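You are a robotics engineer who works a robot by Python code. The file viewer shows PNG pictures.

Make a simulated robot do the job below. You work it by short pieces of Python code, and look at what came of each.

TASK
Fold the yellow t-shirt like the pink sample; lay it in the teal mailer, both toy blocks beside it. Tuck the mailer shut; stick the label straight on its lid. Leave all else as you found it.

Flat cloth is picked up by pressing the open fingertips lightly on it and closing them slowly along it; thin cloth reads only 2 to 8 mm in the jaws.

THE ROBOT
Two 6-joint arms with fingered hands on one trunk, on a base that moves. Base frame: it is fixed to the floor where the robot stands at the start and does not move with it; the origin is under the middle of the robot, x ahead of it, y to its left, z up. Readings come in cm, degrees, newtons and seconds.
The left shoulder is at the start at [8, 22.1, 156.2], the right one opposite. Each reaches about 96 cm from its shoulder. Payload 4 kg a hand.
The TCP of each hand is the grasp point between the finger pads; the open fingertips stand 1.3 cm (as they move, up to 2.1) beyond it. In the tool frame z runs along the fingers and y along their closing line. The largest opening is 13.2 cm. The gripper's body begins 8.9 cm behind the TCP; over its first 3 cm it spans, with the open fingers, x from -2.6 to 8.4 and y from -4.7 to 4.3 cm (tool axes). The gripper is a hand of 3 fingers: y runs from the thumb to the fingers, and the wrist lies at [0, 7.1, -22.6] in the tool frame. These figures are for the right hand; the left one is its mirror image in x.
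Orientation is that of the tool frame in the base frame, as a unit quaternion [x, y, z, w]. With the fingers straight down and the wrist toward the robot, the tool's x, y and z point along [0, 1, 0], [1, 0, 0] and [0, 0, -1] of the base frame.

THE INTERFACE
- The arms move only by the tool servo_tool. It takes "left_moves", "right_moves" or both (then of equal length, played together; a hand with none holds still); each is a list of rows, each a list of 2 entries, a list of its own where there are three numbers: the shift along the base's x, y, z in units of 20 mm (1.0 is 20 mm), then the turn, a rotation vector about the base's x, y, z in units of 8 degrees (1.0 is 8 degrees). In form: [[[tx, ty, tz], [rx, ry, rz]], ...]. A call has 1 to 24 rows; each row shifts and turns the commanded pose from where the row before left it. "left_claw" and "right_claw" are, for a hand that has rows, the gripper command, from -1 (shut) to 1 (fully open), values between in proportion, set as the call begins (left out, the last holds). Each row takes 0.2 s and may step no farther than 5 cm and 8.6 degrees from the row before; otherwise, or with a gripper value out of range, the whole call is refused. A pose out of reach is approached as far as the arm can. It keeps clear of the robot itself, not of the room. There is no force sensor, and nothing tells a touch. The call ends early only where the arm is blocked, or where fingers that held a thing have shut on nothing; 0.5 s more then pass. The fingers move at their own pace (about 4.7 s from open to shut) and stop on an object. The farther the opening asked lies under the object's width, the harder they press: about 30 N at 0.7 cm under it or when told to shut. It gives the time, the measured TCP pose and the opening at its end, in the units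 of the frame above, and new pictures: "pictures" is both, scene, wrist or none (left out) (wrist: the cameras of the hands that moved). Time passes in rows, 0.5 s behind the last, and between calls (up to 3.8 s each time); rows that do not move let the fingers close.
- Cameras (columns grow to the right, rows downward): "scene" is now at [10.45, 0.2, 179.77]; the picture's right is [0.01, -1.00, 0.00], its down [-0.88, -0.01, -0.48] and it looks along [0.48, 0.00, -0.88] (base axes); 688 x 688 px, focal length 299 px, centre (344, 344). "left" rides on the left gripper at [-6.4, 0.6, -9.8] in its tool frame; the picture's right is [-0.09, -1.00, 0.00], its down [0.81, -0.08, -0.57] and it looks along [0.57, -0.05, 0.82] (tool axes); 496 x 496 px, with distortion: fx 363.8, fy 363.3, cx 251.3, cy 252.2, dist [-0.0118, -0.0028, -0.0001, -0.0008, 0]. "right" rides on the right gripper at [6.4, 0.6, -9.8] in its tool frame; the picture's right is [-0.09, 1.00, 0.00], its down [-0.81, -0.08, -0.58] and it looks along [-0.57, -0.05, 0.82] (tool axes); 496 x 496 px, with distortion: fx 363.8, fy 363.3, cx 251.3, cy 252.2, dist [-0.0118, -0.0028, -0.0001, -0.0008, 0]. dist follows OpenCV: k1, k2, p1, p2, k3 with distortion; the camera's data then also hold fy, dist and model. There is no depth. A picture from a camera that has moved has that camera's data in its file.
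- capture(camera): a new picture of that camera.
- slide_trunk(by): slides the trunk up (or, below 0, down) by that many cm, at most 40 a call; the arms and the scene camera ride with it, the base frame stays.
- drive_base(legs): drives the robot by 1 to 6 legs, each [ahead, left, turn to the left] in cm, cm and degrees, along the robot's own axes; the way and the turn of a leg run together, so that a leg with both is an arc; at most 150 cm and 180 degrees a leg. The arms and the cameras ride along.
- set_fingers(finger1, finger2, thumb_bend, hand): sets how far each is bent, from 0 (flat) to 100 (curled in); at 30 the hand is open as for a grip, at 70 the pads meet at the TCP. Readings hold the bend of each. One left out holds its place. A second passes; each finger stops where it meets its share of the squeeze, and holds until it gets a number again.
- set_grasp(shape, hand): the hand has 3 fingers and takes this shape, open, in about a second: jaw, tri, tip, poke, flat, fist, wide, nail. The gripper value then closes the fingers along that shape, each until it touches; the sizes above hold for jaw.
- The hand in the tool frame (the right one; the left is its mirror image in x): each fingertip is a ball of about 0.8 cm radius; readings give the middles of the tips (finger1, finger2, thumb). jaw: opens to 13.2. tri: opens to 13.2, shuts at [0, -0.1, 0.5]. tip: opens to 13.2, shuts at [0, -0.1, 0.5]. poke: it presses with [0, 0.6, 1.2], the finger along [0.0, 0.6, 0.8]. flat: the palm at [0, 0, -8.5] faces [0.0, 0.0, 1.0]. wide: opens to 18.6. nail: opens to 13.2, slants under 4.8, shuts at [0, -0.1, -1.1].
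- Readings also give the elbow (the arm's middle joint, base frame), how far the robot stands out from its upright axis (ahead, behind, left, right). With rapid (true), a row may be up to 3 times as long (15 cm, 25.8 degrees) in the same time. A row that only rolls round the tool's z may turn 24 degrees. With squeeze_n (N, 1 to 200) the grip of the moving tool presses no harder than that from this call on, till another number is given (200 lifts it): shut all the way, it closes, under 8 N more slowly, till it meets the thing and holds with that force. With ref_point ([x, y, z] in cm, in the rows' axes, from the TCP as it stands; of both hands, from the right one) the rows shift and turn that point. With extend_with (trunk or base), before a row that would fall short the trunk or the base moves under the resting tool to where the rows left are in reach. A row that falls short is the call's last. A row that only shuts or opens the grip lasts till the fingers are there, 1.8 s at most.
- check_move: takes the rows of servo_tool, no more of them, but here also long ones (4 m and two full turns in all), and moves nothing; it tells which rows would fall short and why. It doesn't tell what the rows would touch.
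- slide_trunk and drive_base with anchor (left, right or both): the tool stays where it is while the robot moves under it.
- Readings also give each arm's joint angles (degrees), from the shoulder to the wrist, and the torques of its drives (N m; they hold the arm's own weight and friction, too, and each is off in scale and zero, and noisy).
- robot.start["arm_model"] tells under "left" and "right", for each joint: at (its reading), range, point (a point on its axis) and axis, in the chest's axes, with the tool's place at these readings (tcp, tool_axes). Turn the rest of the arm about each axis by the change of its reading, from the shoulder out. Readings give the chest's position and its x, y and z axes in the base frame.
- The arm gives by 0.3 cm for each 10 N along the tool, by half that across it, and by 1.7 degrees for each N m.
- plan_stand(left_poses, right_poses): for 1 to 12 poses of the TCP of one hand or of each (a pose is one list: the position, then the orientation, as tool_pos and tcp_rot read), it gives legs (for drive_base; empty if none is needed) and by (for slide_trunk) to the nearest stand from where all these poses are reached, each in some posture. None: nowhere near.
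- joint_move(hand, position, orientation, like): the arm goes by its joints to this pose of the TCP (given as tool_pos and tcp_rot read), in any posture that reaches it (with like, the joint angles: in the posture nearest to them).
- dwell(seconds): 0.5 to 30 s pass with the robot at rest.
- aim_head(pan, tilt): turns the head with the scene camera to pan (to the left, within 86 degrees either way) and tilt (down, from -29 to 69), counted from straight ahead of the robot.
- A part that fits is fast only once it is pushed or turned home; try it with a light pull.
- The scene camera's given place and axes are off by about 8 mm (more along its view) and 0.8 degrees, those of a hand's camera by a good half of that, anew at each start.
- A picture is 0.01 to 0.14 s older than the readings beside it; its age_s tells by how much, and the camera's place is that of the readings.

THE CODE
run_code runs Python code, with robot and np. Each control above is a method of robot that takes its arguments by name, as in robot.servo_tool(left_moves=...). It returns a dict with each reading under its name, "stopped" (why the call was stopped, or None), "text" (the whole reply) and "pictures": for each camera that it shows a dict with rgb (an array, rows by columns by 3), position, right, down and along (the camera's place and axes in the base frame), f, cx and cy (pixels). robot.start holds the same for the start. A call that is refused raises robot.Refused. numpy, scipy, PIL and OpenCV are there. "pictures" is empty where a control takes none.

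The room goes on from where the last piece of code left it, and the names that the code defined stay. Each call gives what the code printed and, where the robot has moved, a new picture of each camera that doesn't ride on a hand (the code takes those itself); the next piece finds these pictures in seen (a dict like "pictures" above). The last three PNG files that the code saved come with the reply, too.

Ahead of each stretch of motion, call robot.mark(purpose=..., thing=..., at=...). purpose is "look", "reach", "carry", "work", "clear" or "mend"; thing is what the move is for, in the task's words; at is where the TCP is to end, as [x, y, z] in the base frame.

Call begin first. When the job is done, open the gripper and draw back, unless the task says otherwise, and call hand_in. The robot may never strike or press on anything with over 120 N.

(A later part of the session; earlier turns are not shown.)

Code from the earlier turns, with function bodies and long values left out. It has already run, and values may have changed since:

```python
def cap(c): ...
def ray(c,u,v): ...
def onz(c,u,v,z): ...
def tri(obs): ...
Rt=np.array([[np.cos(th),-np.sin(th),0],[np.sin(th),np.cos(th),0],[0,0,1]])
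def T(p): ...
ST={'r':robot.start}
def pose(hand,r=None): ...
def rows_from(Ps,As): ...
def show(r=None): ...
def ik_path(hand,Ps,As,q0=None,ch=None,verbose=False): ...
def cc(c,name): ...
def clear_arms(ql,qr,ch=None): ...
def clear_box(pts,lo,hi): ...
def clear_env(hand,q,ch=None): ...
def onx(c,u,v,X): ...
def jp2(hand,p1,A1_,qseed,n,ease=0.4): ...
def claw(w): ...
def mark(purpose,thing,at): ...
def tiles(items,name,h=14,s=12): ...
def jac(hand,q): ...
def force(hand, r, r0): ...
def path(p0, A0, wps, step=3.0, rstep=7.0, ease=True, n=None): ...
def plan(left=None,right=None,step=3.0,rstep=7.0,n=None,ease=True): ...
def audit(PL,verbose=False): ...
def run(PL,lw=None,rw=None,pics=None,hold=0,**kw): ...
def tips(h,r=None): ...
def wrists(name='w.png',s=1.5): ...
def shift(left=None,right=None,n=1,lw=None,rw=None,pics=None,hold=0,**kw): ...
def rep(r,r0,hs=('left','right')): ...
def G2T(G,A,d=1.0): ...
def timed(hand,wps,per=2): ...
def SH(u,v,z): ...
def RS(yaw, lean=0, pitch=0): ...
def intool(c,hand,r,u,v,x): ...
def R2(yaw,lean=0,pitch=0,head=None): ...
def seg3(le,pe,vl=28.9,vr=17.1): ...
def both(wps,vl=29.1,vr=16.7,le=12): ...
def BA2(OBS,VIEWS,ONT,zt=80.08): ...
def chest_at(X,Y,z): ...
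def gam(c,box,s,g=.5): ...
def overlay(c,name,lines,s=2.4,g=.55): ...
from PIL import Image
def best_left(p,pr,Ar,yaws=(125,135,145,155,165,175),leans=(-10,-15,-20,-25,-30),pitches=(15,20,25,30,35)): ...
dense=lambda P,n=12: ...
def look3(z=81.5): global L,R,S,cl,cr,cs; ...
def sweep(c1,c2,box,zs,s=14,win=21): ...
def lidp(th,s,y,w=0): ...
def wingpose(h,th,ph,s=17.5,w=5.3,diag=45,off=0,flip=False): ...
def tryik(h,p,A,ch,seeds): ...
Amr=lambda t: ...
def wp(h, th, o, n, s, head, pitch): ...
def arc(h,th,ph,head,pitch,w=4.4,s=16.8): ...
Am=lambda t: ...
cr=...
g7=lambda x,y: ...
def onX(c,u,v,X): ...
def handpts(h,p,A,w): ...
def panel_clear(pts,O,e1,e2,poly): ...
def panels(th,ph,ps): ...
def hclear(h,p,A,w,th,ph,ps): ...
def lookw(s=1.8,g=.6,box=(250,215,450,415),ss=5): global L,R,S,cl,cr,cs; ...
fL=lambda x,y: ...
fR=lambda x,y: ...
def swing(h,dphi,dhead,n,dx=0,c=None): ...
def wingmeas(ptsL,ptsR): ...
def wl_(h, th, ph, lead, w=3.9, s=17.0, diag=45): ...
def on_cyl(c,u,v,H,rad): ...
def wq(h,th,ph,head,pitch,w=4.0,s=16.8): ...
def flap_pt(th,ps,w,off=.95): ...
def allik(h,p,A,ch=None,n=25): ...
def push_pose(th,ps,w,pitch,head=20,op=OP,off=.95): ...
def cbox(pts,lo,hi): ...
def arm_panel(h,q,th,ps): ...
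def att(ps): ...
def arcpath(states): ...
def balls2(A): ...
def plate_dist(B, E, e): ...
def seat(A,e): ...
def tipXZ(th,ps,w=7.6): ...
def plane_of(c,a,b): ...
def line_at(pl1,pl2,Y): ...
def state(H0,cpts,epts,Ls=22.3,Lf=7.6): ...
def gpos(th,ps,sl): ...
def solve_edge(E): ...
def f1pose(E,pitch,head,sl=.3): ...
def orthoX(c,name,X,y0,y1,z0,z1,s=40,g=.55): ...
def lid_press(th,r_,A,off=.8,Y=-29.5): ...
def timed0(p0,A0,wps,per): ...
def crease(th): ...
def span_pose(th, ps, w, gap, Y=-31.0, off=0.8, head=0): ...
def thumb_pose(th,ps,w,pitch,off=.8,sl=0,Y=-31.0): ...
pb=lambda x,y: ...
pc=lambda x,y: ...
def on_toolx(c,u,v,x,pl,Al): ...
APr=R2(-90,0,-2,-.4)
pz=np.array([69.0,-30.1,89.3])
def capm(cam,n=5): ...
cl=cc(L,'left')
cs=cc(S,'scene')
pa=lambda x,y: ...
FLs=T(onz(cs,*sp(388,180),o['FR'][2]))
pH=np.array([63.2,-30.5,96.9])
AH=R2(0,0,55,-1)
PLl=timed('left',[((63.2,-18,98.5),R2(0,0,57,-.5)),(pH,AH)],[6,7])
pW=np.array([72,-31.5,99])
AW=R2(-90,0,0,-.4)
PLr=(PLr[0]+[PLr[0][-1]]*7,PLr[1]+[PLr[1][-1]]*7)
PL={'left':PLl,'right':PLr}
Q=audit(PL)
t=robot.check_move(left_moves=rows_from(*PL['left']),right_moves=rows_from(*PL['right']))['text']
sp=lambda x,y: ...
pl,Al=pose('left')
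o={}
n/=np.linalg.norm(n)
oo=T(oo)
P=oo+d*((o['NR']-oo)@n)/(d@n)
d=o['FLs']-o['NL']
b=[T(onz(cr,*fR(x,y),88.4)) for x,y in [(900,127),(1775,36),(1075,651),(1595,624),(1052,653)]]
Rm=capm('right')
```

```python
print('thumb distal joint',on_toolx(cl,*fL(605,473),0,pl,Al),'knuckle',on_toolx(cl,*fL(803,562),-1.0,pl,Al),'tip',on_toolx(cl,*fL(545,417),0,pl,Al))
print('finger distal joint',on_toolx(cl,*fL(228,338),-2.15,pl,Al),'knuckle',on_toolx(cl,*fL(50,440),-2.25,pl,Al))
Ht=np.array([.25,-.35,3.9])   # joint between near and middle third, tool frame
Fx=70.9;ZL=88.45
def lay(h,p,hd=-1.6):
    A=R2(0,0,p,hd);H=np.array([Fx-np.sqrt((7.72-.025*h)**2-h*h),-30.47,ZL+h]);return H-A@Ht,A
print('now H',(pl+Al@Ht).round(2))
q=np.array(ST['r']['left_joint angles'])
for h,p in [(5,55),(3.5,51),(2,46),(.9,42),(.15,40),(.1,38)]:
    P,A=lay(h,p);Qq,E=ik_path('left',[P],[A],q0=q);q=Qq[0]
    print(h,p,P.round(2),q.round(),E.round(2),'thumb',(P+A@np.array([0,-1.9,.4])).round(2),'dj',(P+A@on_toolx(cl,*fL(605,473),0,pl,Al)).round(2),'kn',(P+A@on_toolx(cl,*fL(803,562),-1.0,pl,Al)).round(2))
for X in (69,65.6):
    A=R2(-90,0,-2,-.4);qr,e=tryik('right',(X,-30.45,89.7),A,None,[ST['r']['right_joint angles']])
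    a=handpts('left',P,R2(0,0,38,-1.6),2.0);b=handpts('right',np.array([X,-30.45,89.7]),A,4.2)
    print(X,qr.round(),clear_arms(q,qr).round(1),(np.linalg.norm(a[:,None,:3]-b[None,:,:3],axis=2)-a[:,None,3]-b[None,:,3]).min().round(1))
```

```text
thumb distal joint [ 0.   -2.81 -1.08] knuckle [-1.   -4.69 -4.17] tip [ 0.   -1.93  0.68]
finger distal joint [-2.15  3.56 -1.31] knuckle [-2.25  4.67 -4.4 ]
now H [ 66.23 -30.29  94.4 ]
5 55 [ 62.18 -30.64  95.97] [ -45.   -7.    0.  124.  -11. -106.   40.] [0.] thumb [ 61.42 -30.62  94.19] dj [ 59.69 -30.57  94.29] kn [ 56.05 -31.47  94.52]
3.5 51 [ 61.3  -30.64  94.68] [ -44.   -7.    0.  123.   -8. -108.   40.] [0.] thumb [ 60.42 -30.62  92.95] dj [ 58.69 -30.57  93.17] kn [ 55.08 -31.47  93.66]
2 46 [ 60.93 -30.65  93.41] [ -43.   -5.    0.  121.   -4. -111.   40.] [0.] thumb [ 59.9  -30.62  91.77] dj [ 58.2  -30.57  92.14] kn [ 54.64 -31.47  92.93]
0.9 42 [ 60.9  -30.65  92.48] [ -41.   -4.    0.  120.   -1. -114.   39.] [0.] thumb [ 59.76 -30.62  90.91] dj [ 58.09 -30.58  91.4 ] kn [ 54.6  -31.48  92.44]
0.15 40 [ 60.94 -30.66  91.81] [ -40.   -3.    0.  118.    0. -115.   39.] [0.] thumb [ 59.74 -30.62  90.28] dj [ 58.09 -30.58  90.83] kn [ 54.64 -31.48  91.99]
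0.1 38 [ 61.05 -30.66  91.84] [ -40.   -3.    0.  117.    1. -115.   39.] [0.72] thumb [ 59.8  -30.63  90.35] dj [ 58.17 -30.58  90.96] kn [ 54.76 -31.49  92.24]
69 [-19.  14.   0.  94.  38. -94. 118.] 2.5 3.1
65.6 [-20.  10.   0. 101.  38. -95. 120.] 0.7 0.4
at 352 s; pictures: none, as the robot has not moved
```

```python
wl=[lay(4.95,55),lay(3.4,52),lay(1.8,49),lay(.7,46.5),lay(.1,45)]
PLl=timed('left',wl,[2,2,2,2,2])
APr=R2(-90,0,-3,-.4);pHv=np.array([69.0,-30.45,92.0])
PLr=timed('right',[((71.5,-31,98),AW),(pHv,APr)],[4,6])
PL={'left':PLl,'right':PLr}
Q=audit(PL)
def hh_clear(pl_,Al_,wl_,pr_,Ar_,wr_):
    a=handpts('left',np.array(pl_),Al_,wl_);b=handpts('right',np.array(pr_),Ar_,wr_)
    return (np.linalg.norm(a[:,None,:3]-b[None,:,:3],axis=2)-a[:,None,3]-b[None,:,3]).min().round(1)
print([hh_clear(a,b,2,c,d,4.2) for a,b,c,d in zip(*PLl,*PLr)],hh_clear(*wl[-1],2,(65.6,-30.45,89.7),APr,4.2),wl[-1][0].round(2),(wl[-1][0]+wl[-1][1]@np.array([0,-1.9,.4])).round(2))
t=robot.check_move(left_moves=rows_from(*PL['left']),right_moves=rows_from(*PL['right']))['text'];print(t[:60])
if t.startswith('every row'):
    mark('carry','label',wl[-1][0])
    r=run(PL);show();rA=r;print(tips('left').round(2))
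    lookw(1.8,.6,(260,280,430,420),6)
```

```text
left n 10 ikerr 0.0 qend [ -43.   -6.    0.  119.   -3. -109.   40.] maxdq 1.0 env {'shelf': 35.3, 'stand': 57.9, 'table': 9.7, 'boxall': 1.4}
right n 10 ikerr 0.0 qend [-19.  16.   0.  96.  39. -98. 120.] maxdq 1.0 env {'shelf': 19.4, 'stand': 52.3, 'table': 10.1, 'boxall': 1.8}
arms 2.9
[np.float64(5.1), np.float64(5.5), np.float64(5.9), np.float64(6.2), np.float64(6.4), np.float64(6.4), np.float64(6.2), np.float64(5.8), np.float64(5.3), np.float64(4.7), np.float64(4.2)] 1.5 [ 60.67 -30.65  91.56] [ 59.61 -30.62  89.93]
every row is in reach
left fingertips at the last pose, as n
t 354.4 base [ 17.42 -30.24] 25.2 chest z 140.27
left [ 60.59 -30.6   91.57] z [ 0.71 -0.02 -0.71] y [ 0.71 -0.02  0.71] w 1.8 q [-43.2, -6.5, 0.0, 119.7, -3.8, -109.5, 40.6]
right [ 68.97 -30.46  91.96] z [-0.05 -0.   -1.  ] y [-0.01 -1.    0.  ] w 4.28 q [-18.6, 15.2, 0.0, 97.1, 38.8, -97.8, 120.3]
[[ 62.19 -31.89  92.41]
 [ 62.16 -29.42  92.52]
 [ 59.58 -30.62  89.95]]
at 354 s; pictures: scene, w.png, s.png
```

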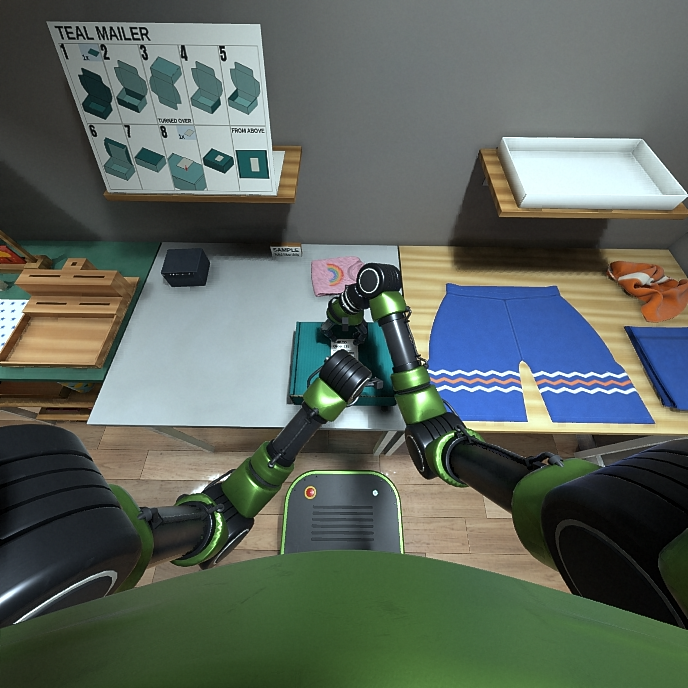

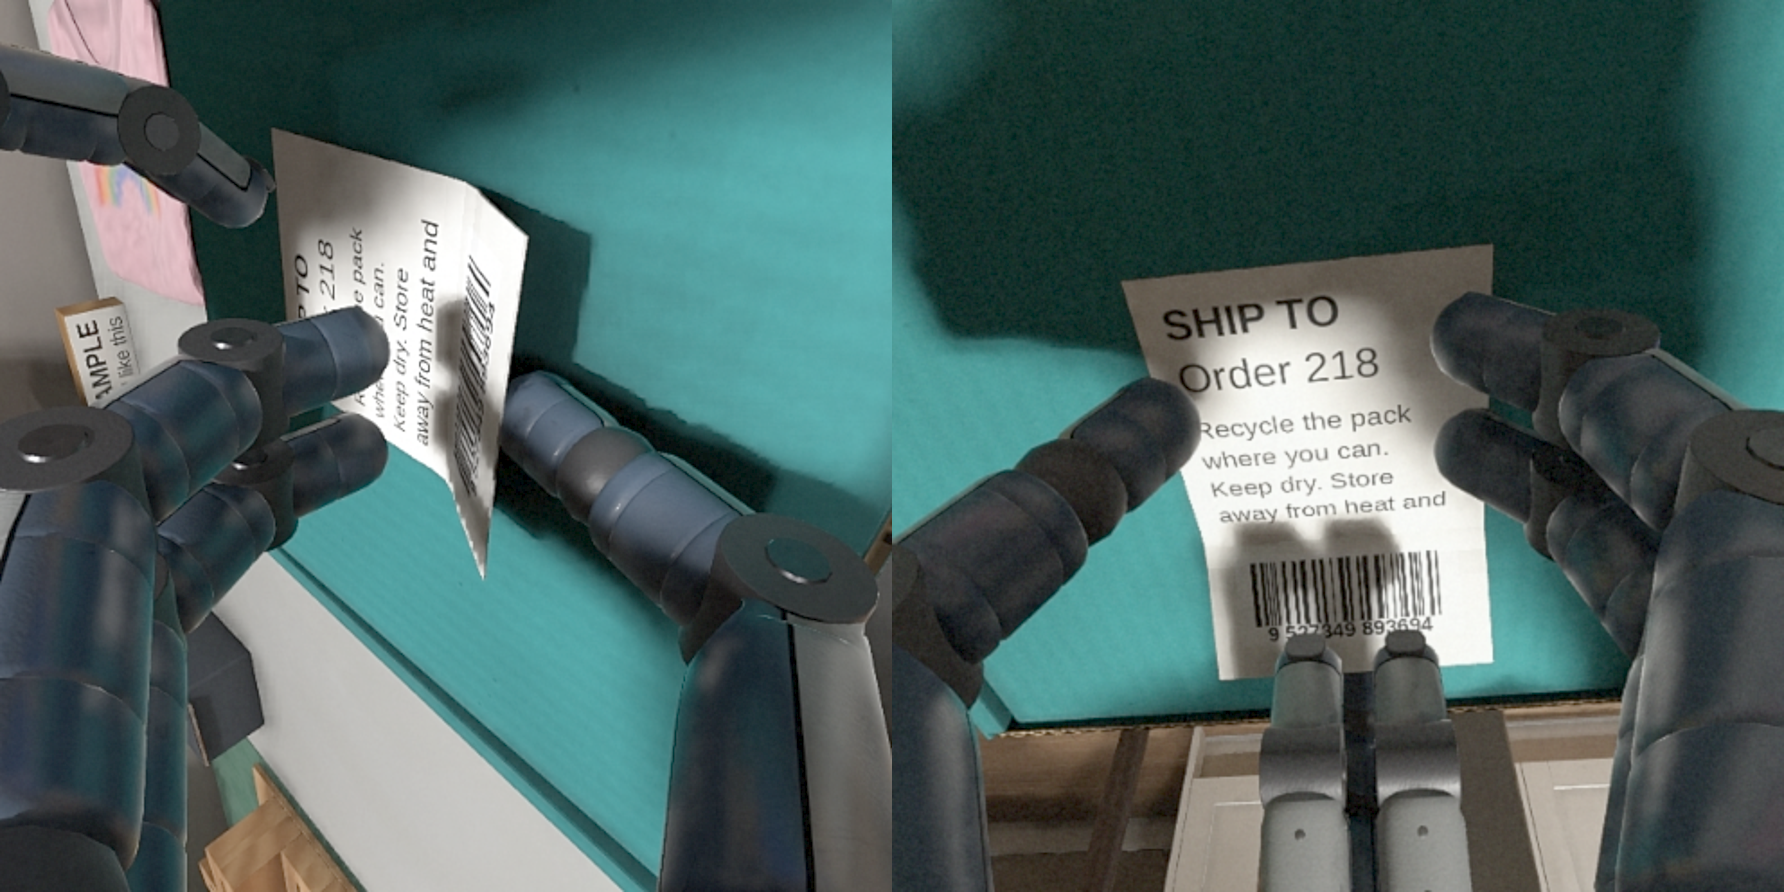

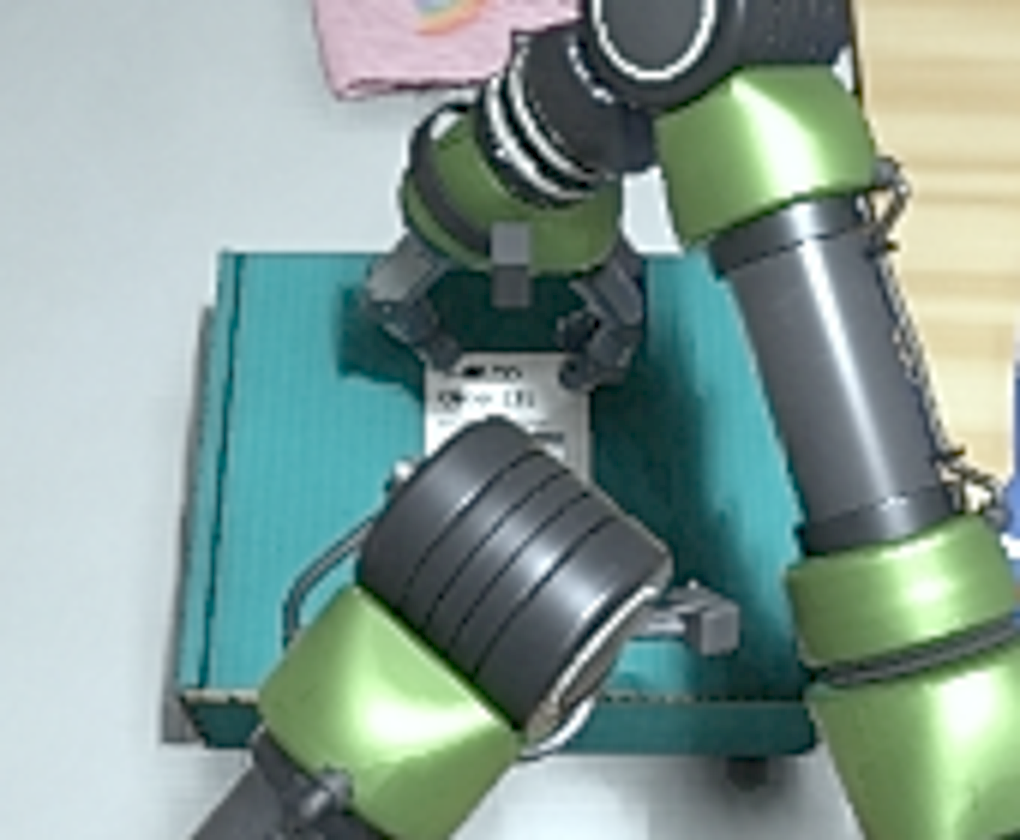

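```python
def labpose(cr,FLp,FRp,z=88.5):
    a,b=[T(onz(cr,*fR(*p),z)) for p in (FLp,FRp)];d=a-b
    print('far edge',((a+b)/2).round(2),'yaw',np.degrees(np.arctan2(-d[0],d[1])).round(2),'w',np.linalg.norm(d).round(2))
labpose(cr,(1121,281),(1493,244))
for k,obs in dict(FR=[(cr,*fR(1493,244)),(cl,*fL(271,127))],NR=[(cr,*fR(1492,661)),(cl,*fL(528,236))],NL=[(cr,*fR(1219,680)),(cl,*fL(483,580))],kR=[(cr,*fR(1485,527)),(cl,*fL(468,181))],kL=[(cr,*fR(1204,548)),(cl,*fL(447,482))]).items():
    P,e=tri(obs);print(k,T(P).round(2),np.round(e,2))
f=[T(onz(cr,*fR(x,y),88.25)) for x,y in [(1010,733),(1230,720),(1470,708),(1615,700)]];print(np.round(f,2))
```

```text
far edge [ 70.66 -30.36  88.5 ] yaw 0.12 w 7.56
FR [ 70.75 -34.15  88.69] [0.05 0.05]
NR [ 59.99 -34.17  90.72] [0.05 0.05]
NL [ 59.91 -26.58  90.76] [0.02 0.02]
kR [ 63.18 -34.22  88.81] [0.06 0.06]
kL [ 63.09 -26.57  88.77] [0.02 0.02]
[[ 53.62 -16.85  88.25]
 [ 53.68 -25.26  88.25]
 [ 53.53 -34.03  88.25]
 [ 53.46 -39.21  88.25]]
at 354 s; pictures: none, as the robot has not moved
```

```python
APr=R2(-90,0,-2,-.4)
p1=np.array([68.85,-30.36,89.68]);p2=np.array([65.3,-30.38,89.5])
PL={'right':timed('right',[(p1+[0,0,.6],APr),(p1,APr)],[2,2])}
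mark('work','label',p1)
r=run(PL,hold=2);rep(r,rA,('right',))
R=cap('right');Image.fromarray(gam(R,(60,100,420,420),2.5,.6)).save('a.png')
PL={'right':timed0(p1,APr,[(p1+[-.3,0,1.3],APr),(p2+[.2,0,1.4],APr),(p2,APr)],[2,2,3])}
t=robot.check_move(right_moves=rows_from(*PL['right']))['text'];print(t[:60])
if t.startswith('every row'):
    mark('work','label',p2)
    r=run(PL,hold=1);rep(r,rA);print(tips('right').round(2))
    lookw(1.8,.6,(260,280,430,420),6)
```

```text
right [ 68.89 -30.38  89.99] F [-0.7  -1.11  6.85] bend [58.0, 57.0, 57.0] w 4.32 tipz [89.48 89.52 89.58]
every row is in reach
right fingertips at the last pose, as 
left [ 60.63 -30.61  91.53] F [ 1.71  0.06 -2.15] bend [64.0, 64.0, 64.0] w 2.0 tipz [92.37 92.48 89.94]
right [ 65.36 -30.39  89.94] F [-0.88 -2.39 10.3 ] bend [57.0, 57.0, 57.0] w 4.32 tipz [89.43 89.46 89.54]
[[ 66.55 -33.31  89.43]
 [ 64.17 -33.28  89.46]
 [ 65.41 -27.42  89.54]]
at 358 s; pictures: scene, a.png, w.png, s.png
```

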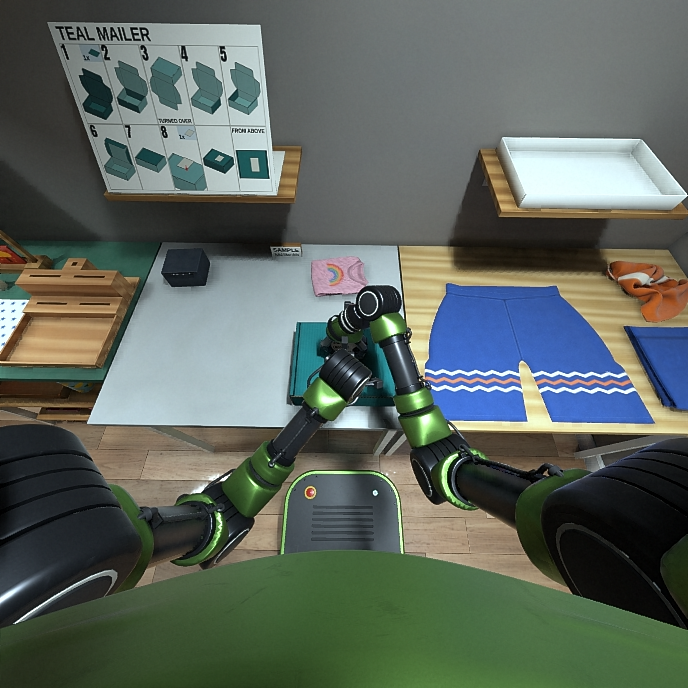

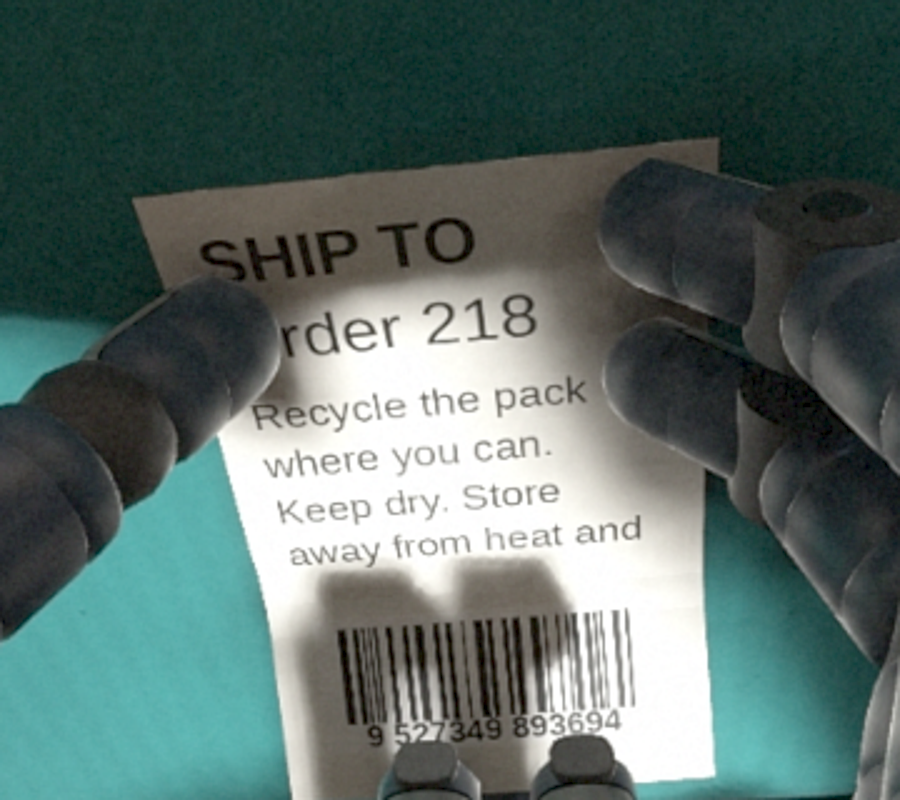

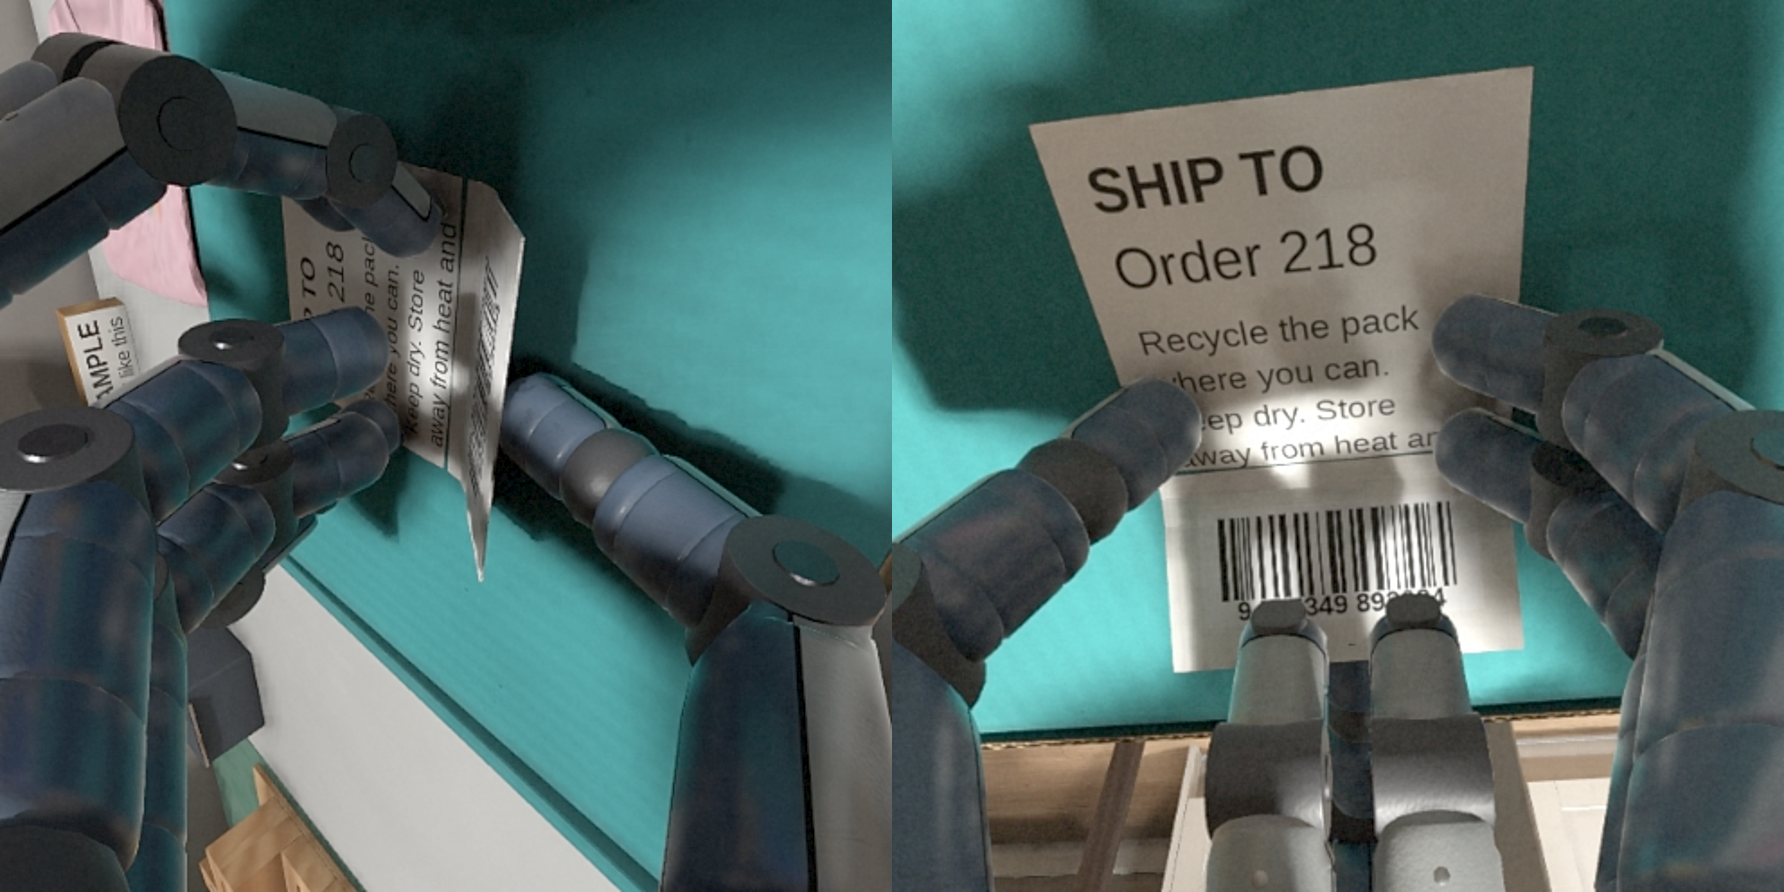

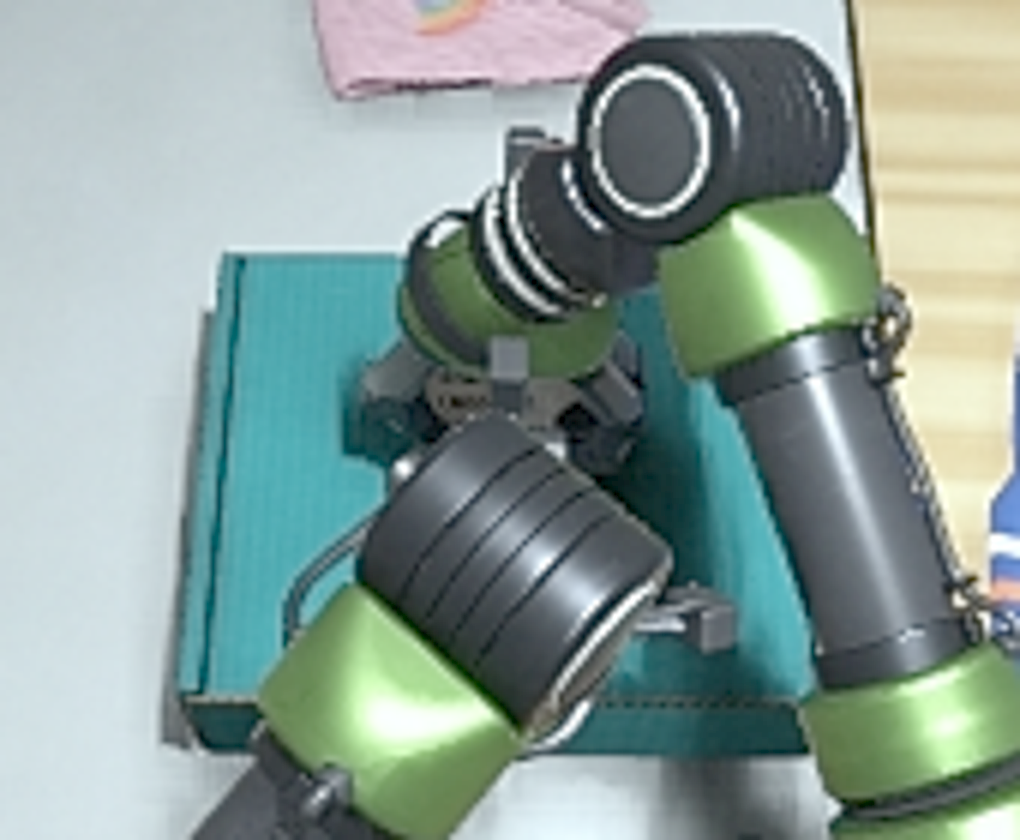

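```python
labpose(cr,(1029,125),(1533,66),88.65)
print([T(onz(cr,*fR(x,y),88.25)).round(2) for x,y in [(990,743),(1200,732),(1490,716),(1615,709)]])
mark('clear','label',pose('left')[0]+[-.6,0,0])
r=shift(left=(-.6,0,0),n=3);rep(r,rA);print(tips('left').round(2))
lookw(1.8,.6,(260,280,430,420),6)
```

```text
far edge [ 70.42 -30.43  88.65] yaw 0.14 w 7.44
[array([ 53.52, -18.55,  88.25]), array([ 53.47, -25.25,  88.25]), array([ 53.36, -34.12,  88.25]), array([ 53.3 , -37.85,  88.25])]
left [ 59.99 -30.64  91.58] F [-0.26  0.08  1.01] bend [64.0, 64.0, 64.0] w 1.96 tipz [92.42 92.53 89.99]
right [ 65.38 -30.35  89.96] F [-1.28 -1.27 10.8 ] bend [57.0, 57.0, 58.0] w 4.12 tipz [89.44 89.48 89.56]
[[ 61.59 -31.94  92.42]
 [ 61.57 -29.47  92.53]
 [ 58.94 -30.65  89.99]]
at 359 s; pictures: scene, w.png, s.png
```

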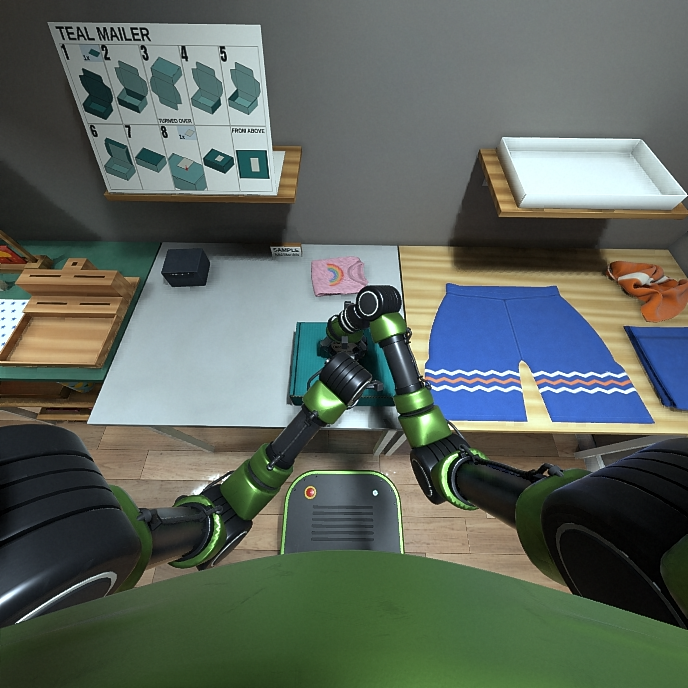

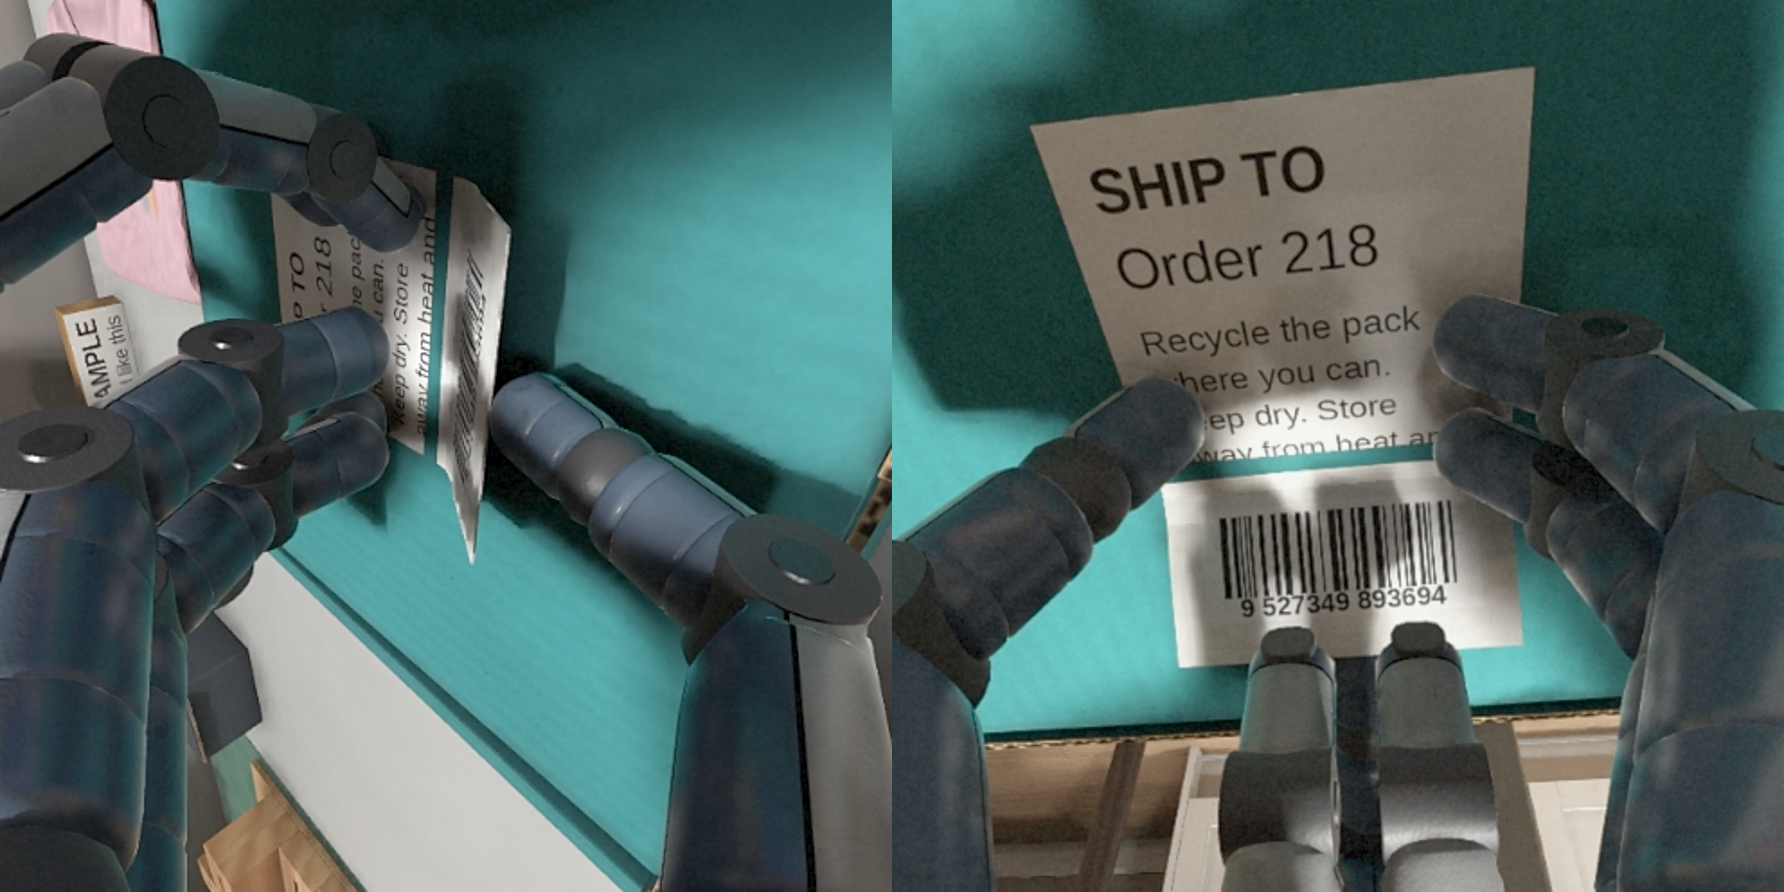

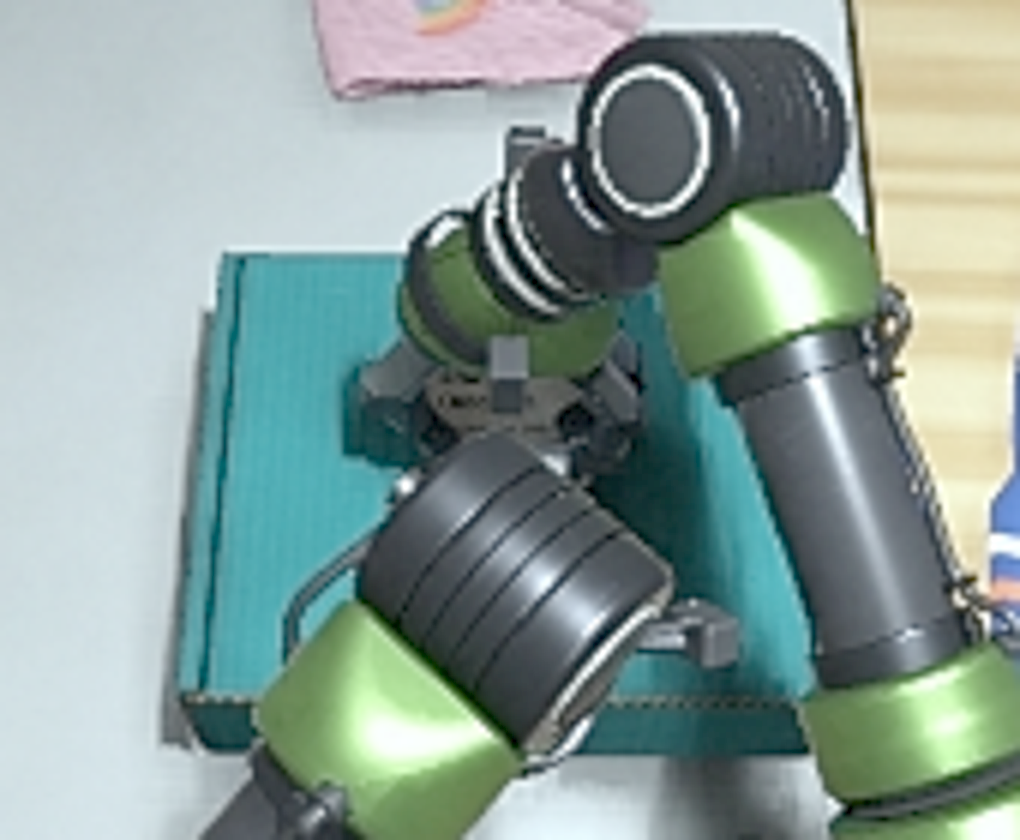

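```python
lookw(1.8,.6,(260,280,430,420),6)
show()
```

```text
t 359.1 base [ 17.42 -30.24] 25.2 chest z 140.27
left [ 59.99 -30.64  91.58] z [ 0.71 -0.02 -0.71] y [ 0.71 -0.02  0.71] w 1.96 q [-43.9, -7.0, 0.0, 120.1, -3.8, -109.4, 41.2]
right [ 65.38 -30.35  89.96] z [-0.03 -0.   -1.  ] y [-0.01 -1.    0.  ] w 4.12 q [-20.4, 8.9, 0.0, 102.2, 37.6, -94.7, 120.0]
at 359 s; pictures: w.png, s.png
```

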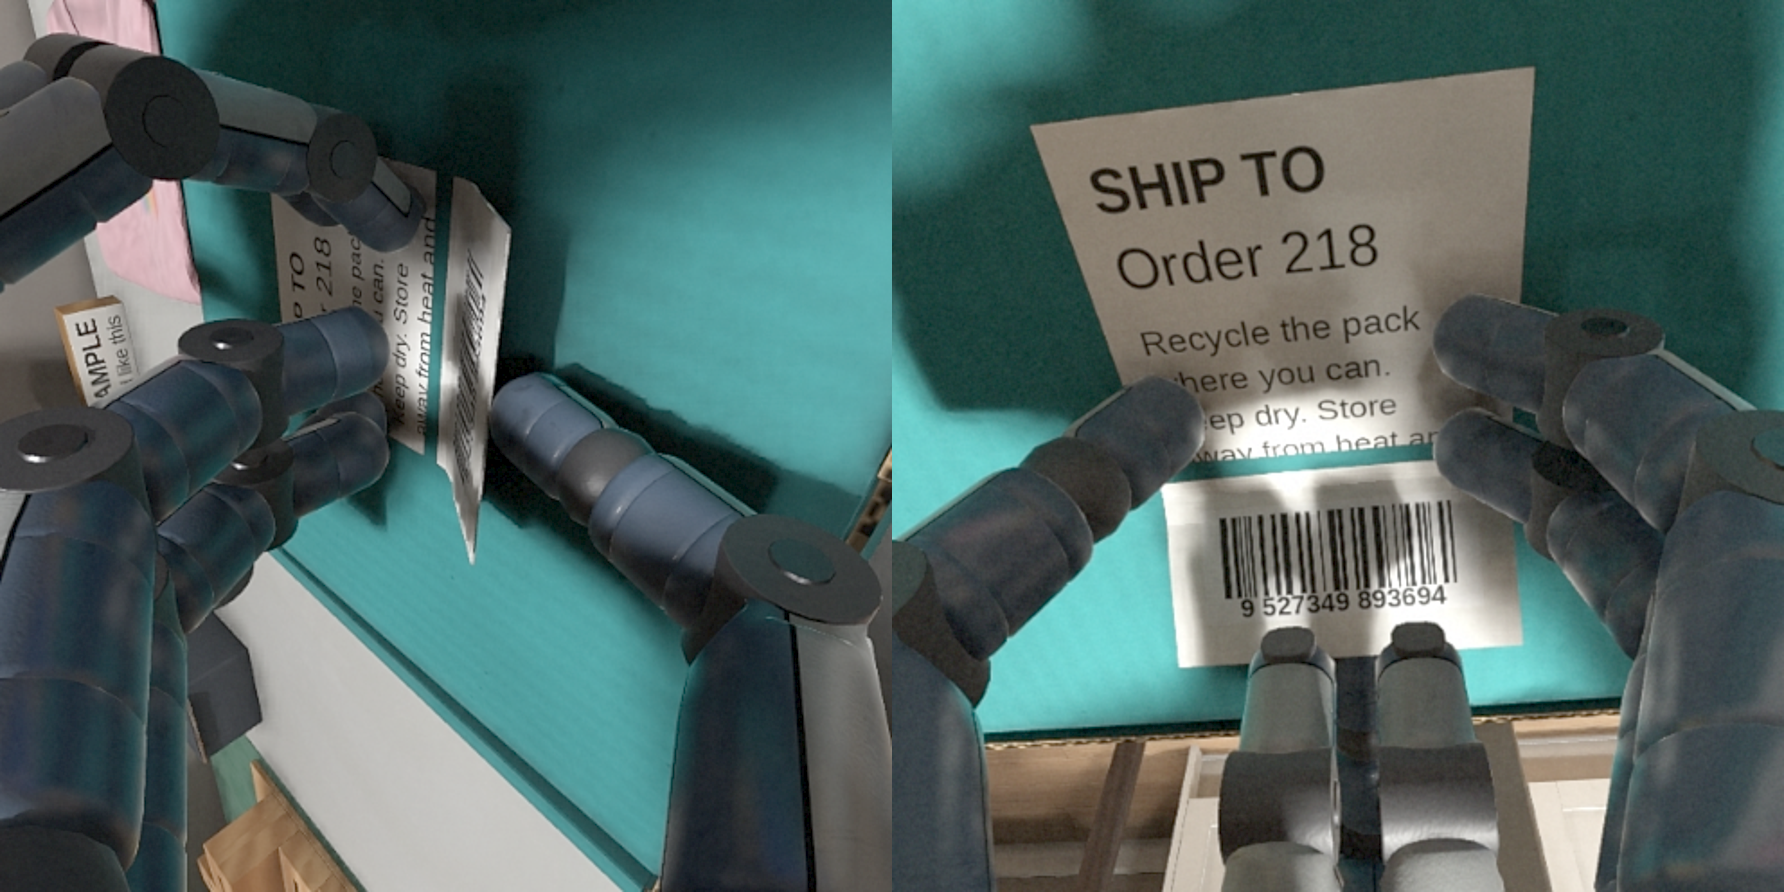

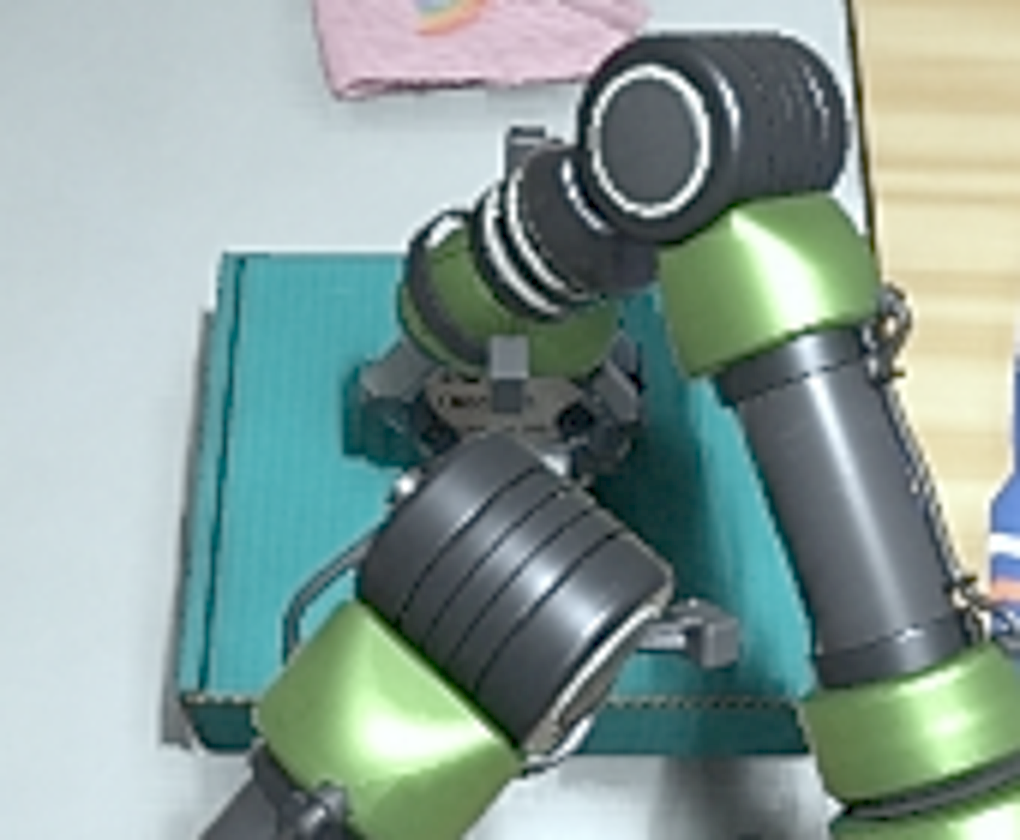

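```python
pL,AL=pose('left')
PL={'left':timed('left',[(pL+np.array([-1.5,0,0.1]),AL)],[3])}
print(robot.check_move(left_moves=rows_from(*PL['left']))['text'][:300])
PLb={'left':timed('left',[(pL+np.array([-1.5,0,0.1]),AL),((57.0,-29.5,93.0),R2(0,0,50,-1)),((56.5,-23,96),R2(0,0,56,0)),((63,-4,98),R2(0,0,60,0))],[3,2,3,6])}
print(robot.check_move(left_moves=rows_from(*PLb['left']))['text'][:300])
audit(PLb);
print(tips('left'))
```

```text
every row is in reach
left fingertips at the last pose, as now bent (base frame): [[68.0, -2.9, 92.6], [67.0, -0.7, 92.6], [65.0, -2.9, 90.0]]
every row is in reach
left fingertips at the last pose, as now bent (base frame): [[60.3, 23.0, 99.3], [59.3, 25.2, 99.3], [58.1, 23.3, 96.1]]
left n 14 ikerr 0.0 qend [ 11. -22.   0. 138.   4. -96. -10.] maxdq 11.0 env {'shelf': 33.1, 'stand': 39.5, 'table': 9.7, 'boxall': 1.4}
arms 1.7
[[ 61.59 -31.94  92.42]
 [ 61.57 -29.47  92.53]
 [ 58.94 -30.65  89.99]]
at 359 s; pictures: scene
```

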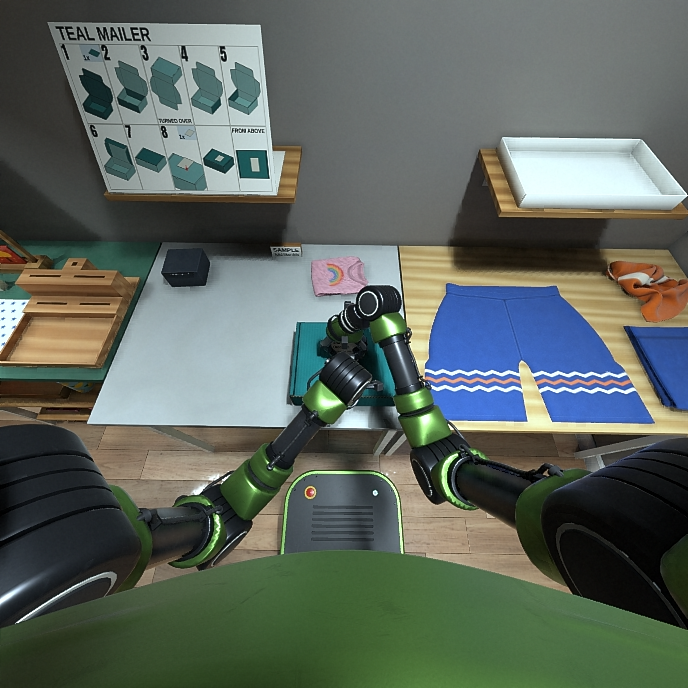

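```python
mark('clear','label',pL+np.array([-1.5,0,0.1]))
r=run(PL)
print(r['stopped']);rep(r,rA)
lookw(1.8,.6,(260,280,430,420),6)
```

```text
None
left [ 58.46 -30.67  91.68] F [ 0.88 -0.73  0.08] bend [64.0, 64.0, 64.0] w 1.96 tipz [92.52 92.63 90.09]
right [ 65.38 -30.39  89.94] F [-0.61 -2.06  9.77] bend [57.0, 57.0, 57.0] w 4.32 tipz [89.43 89.47 89.62]
at 360 s; pictures: scene, w.png, s.png
```

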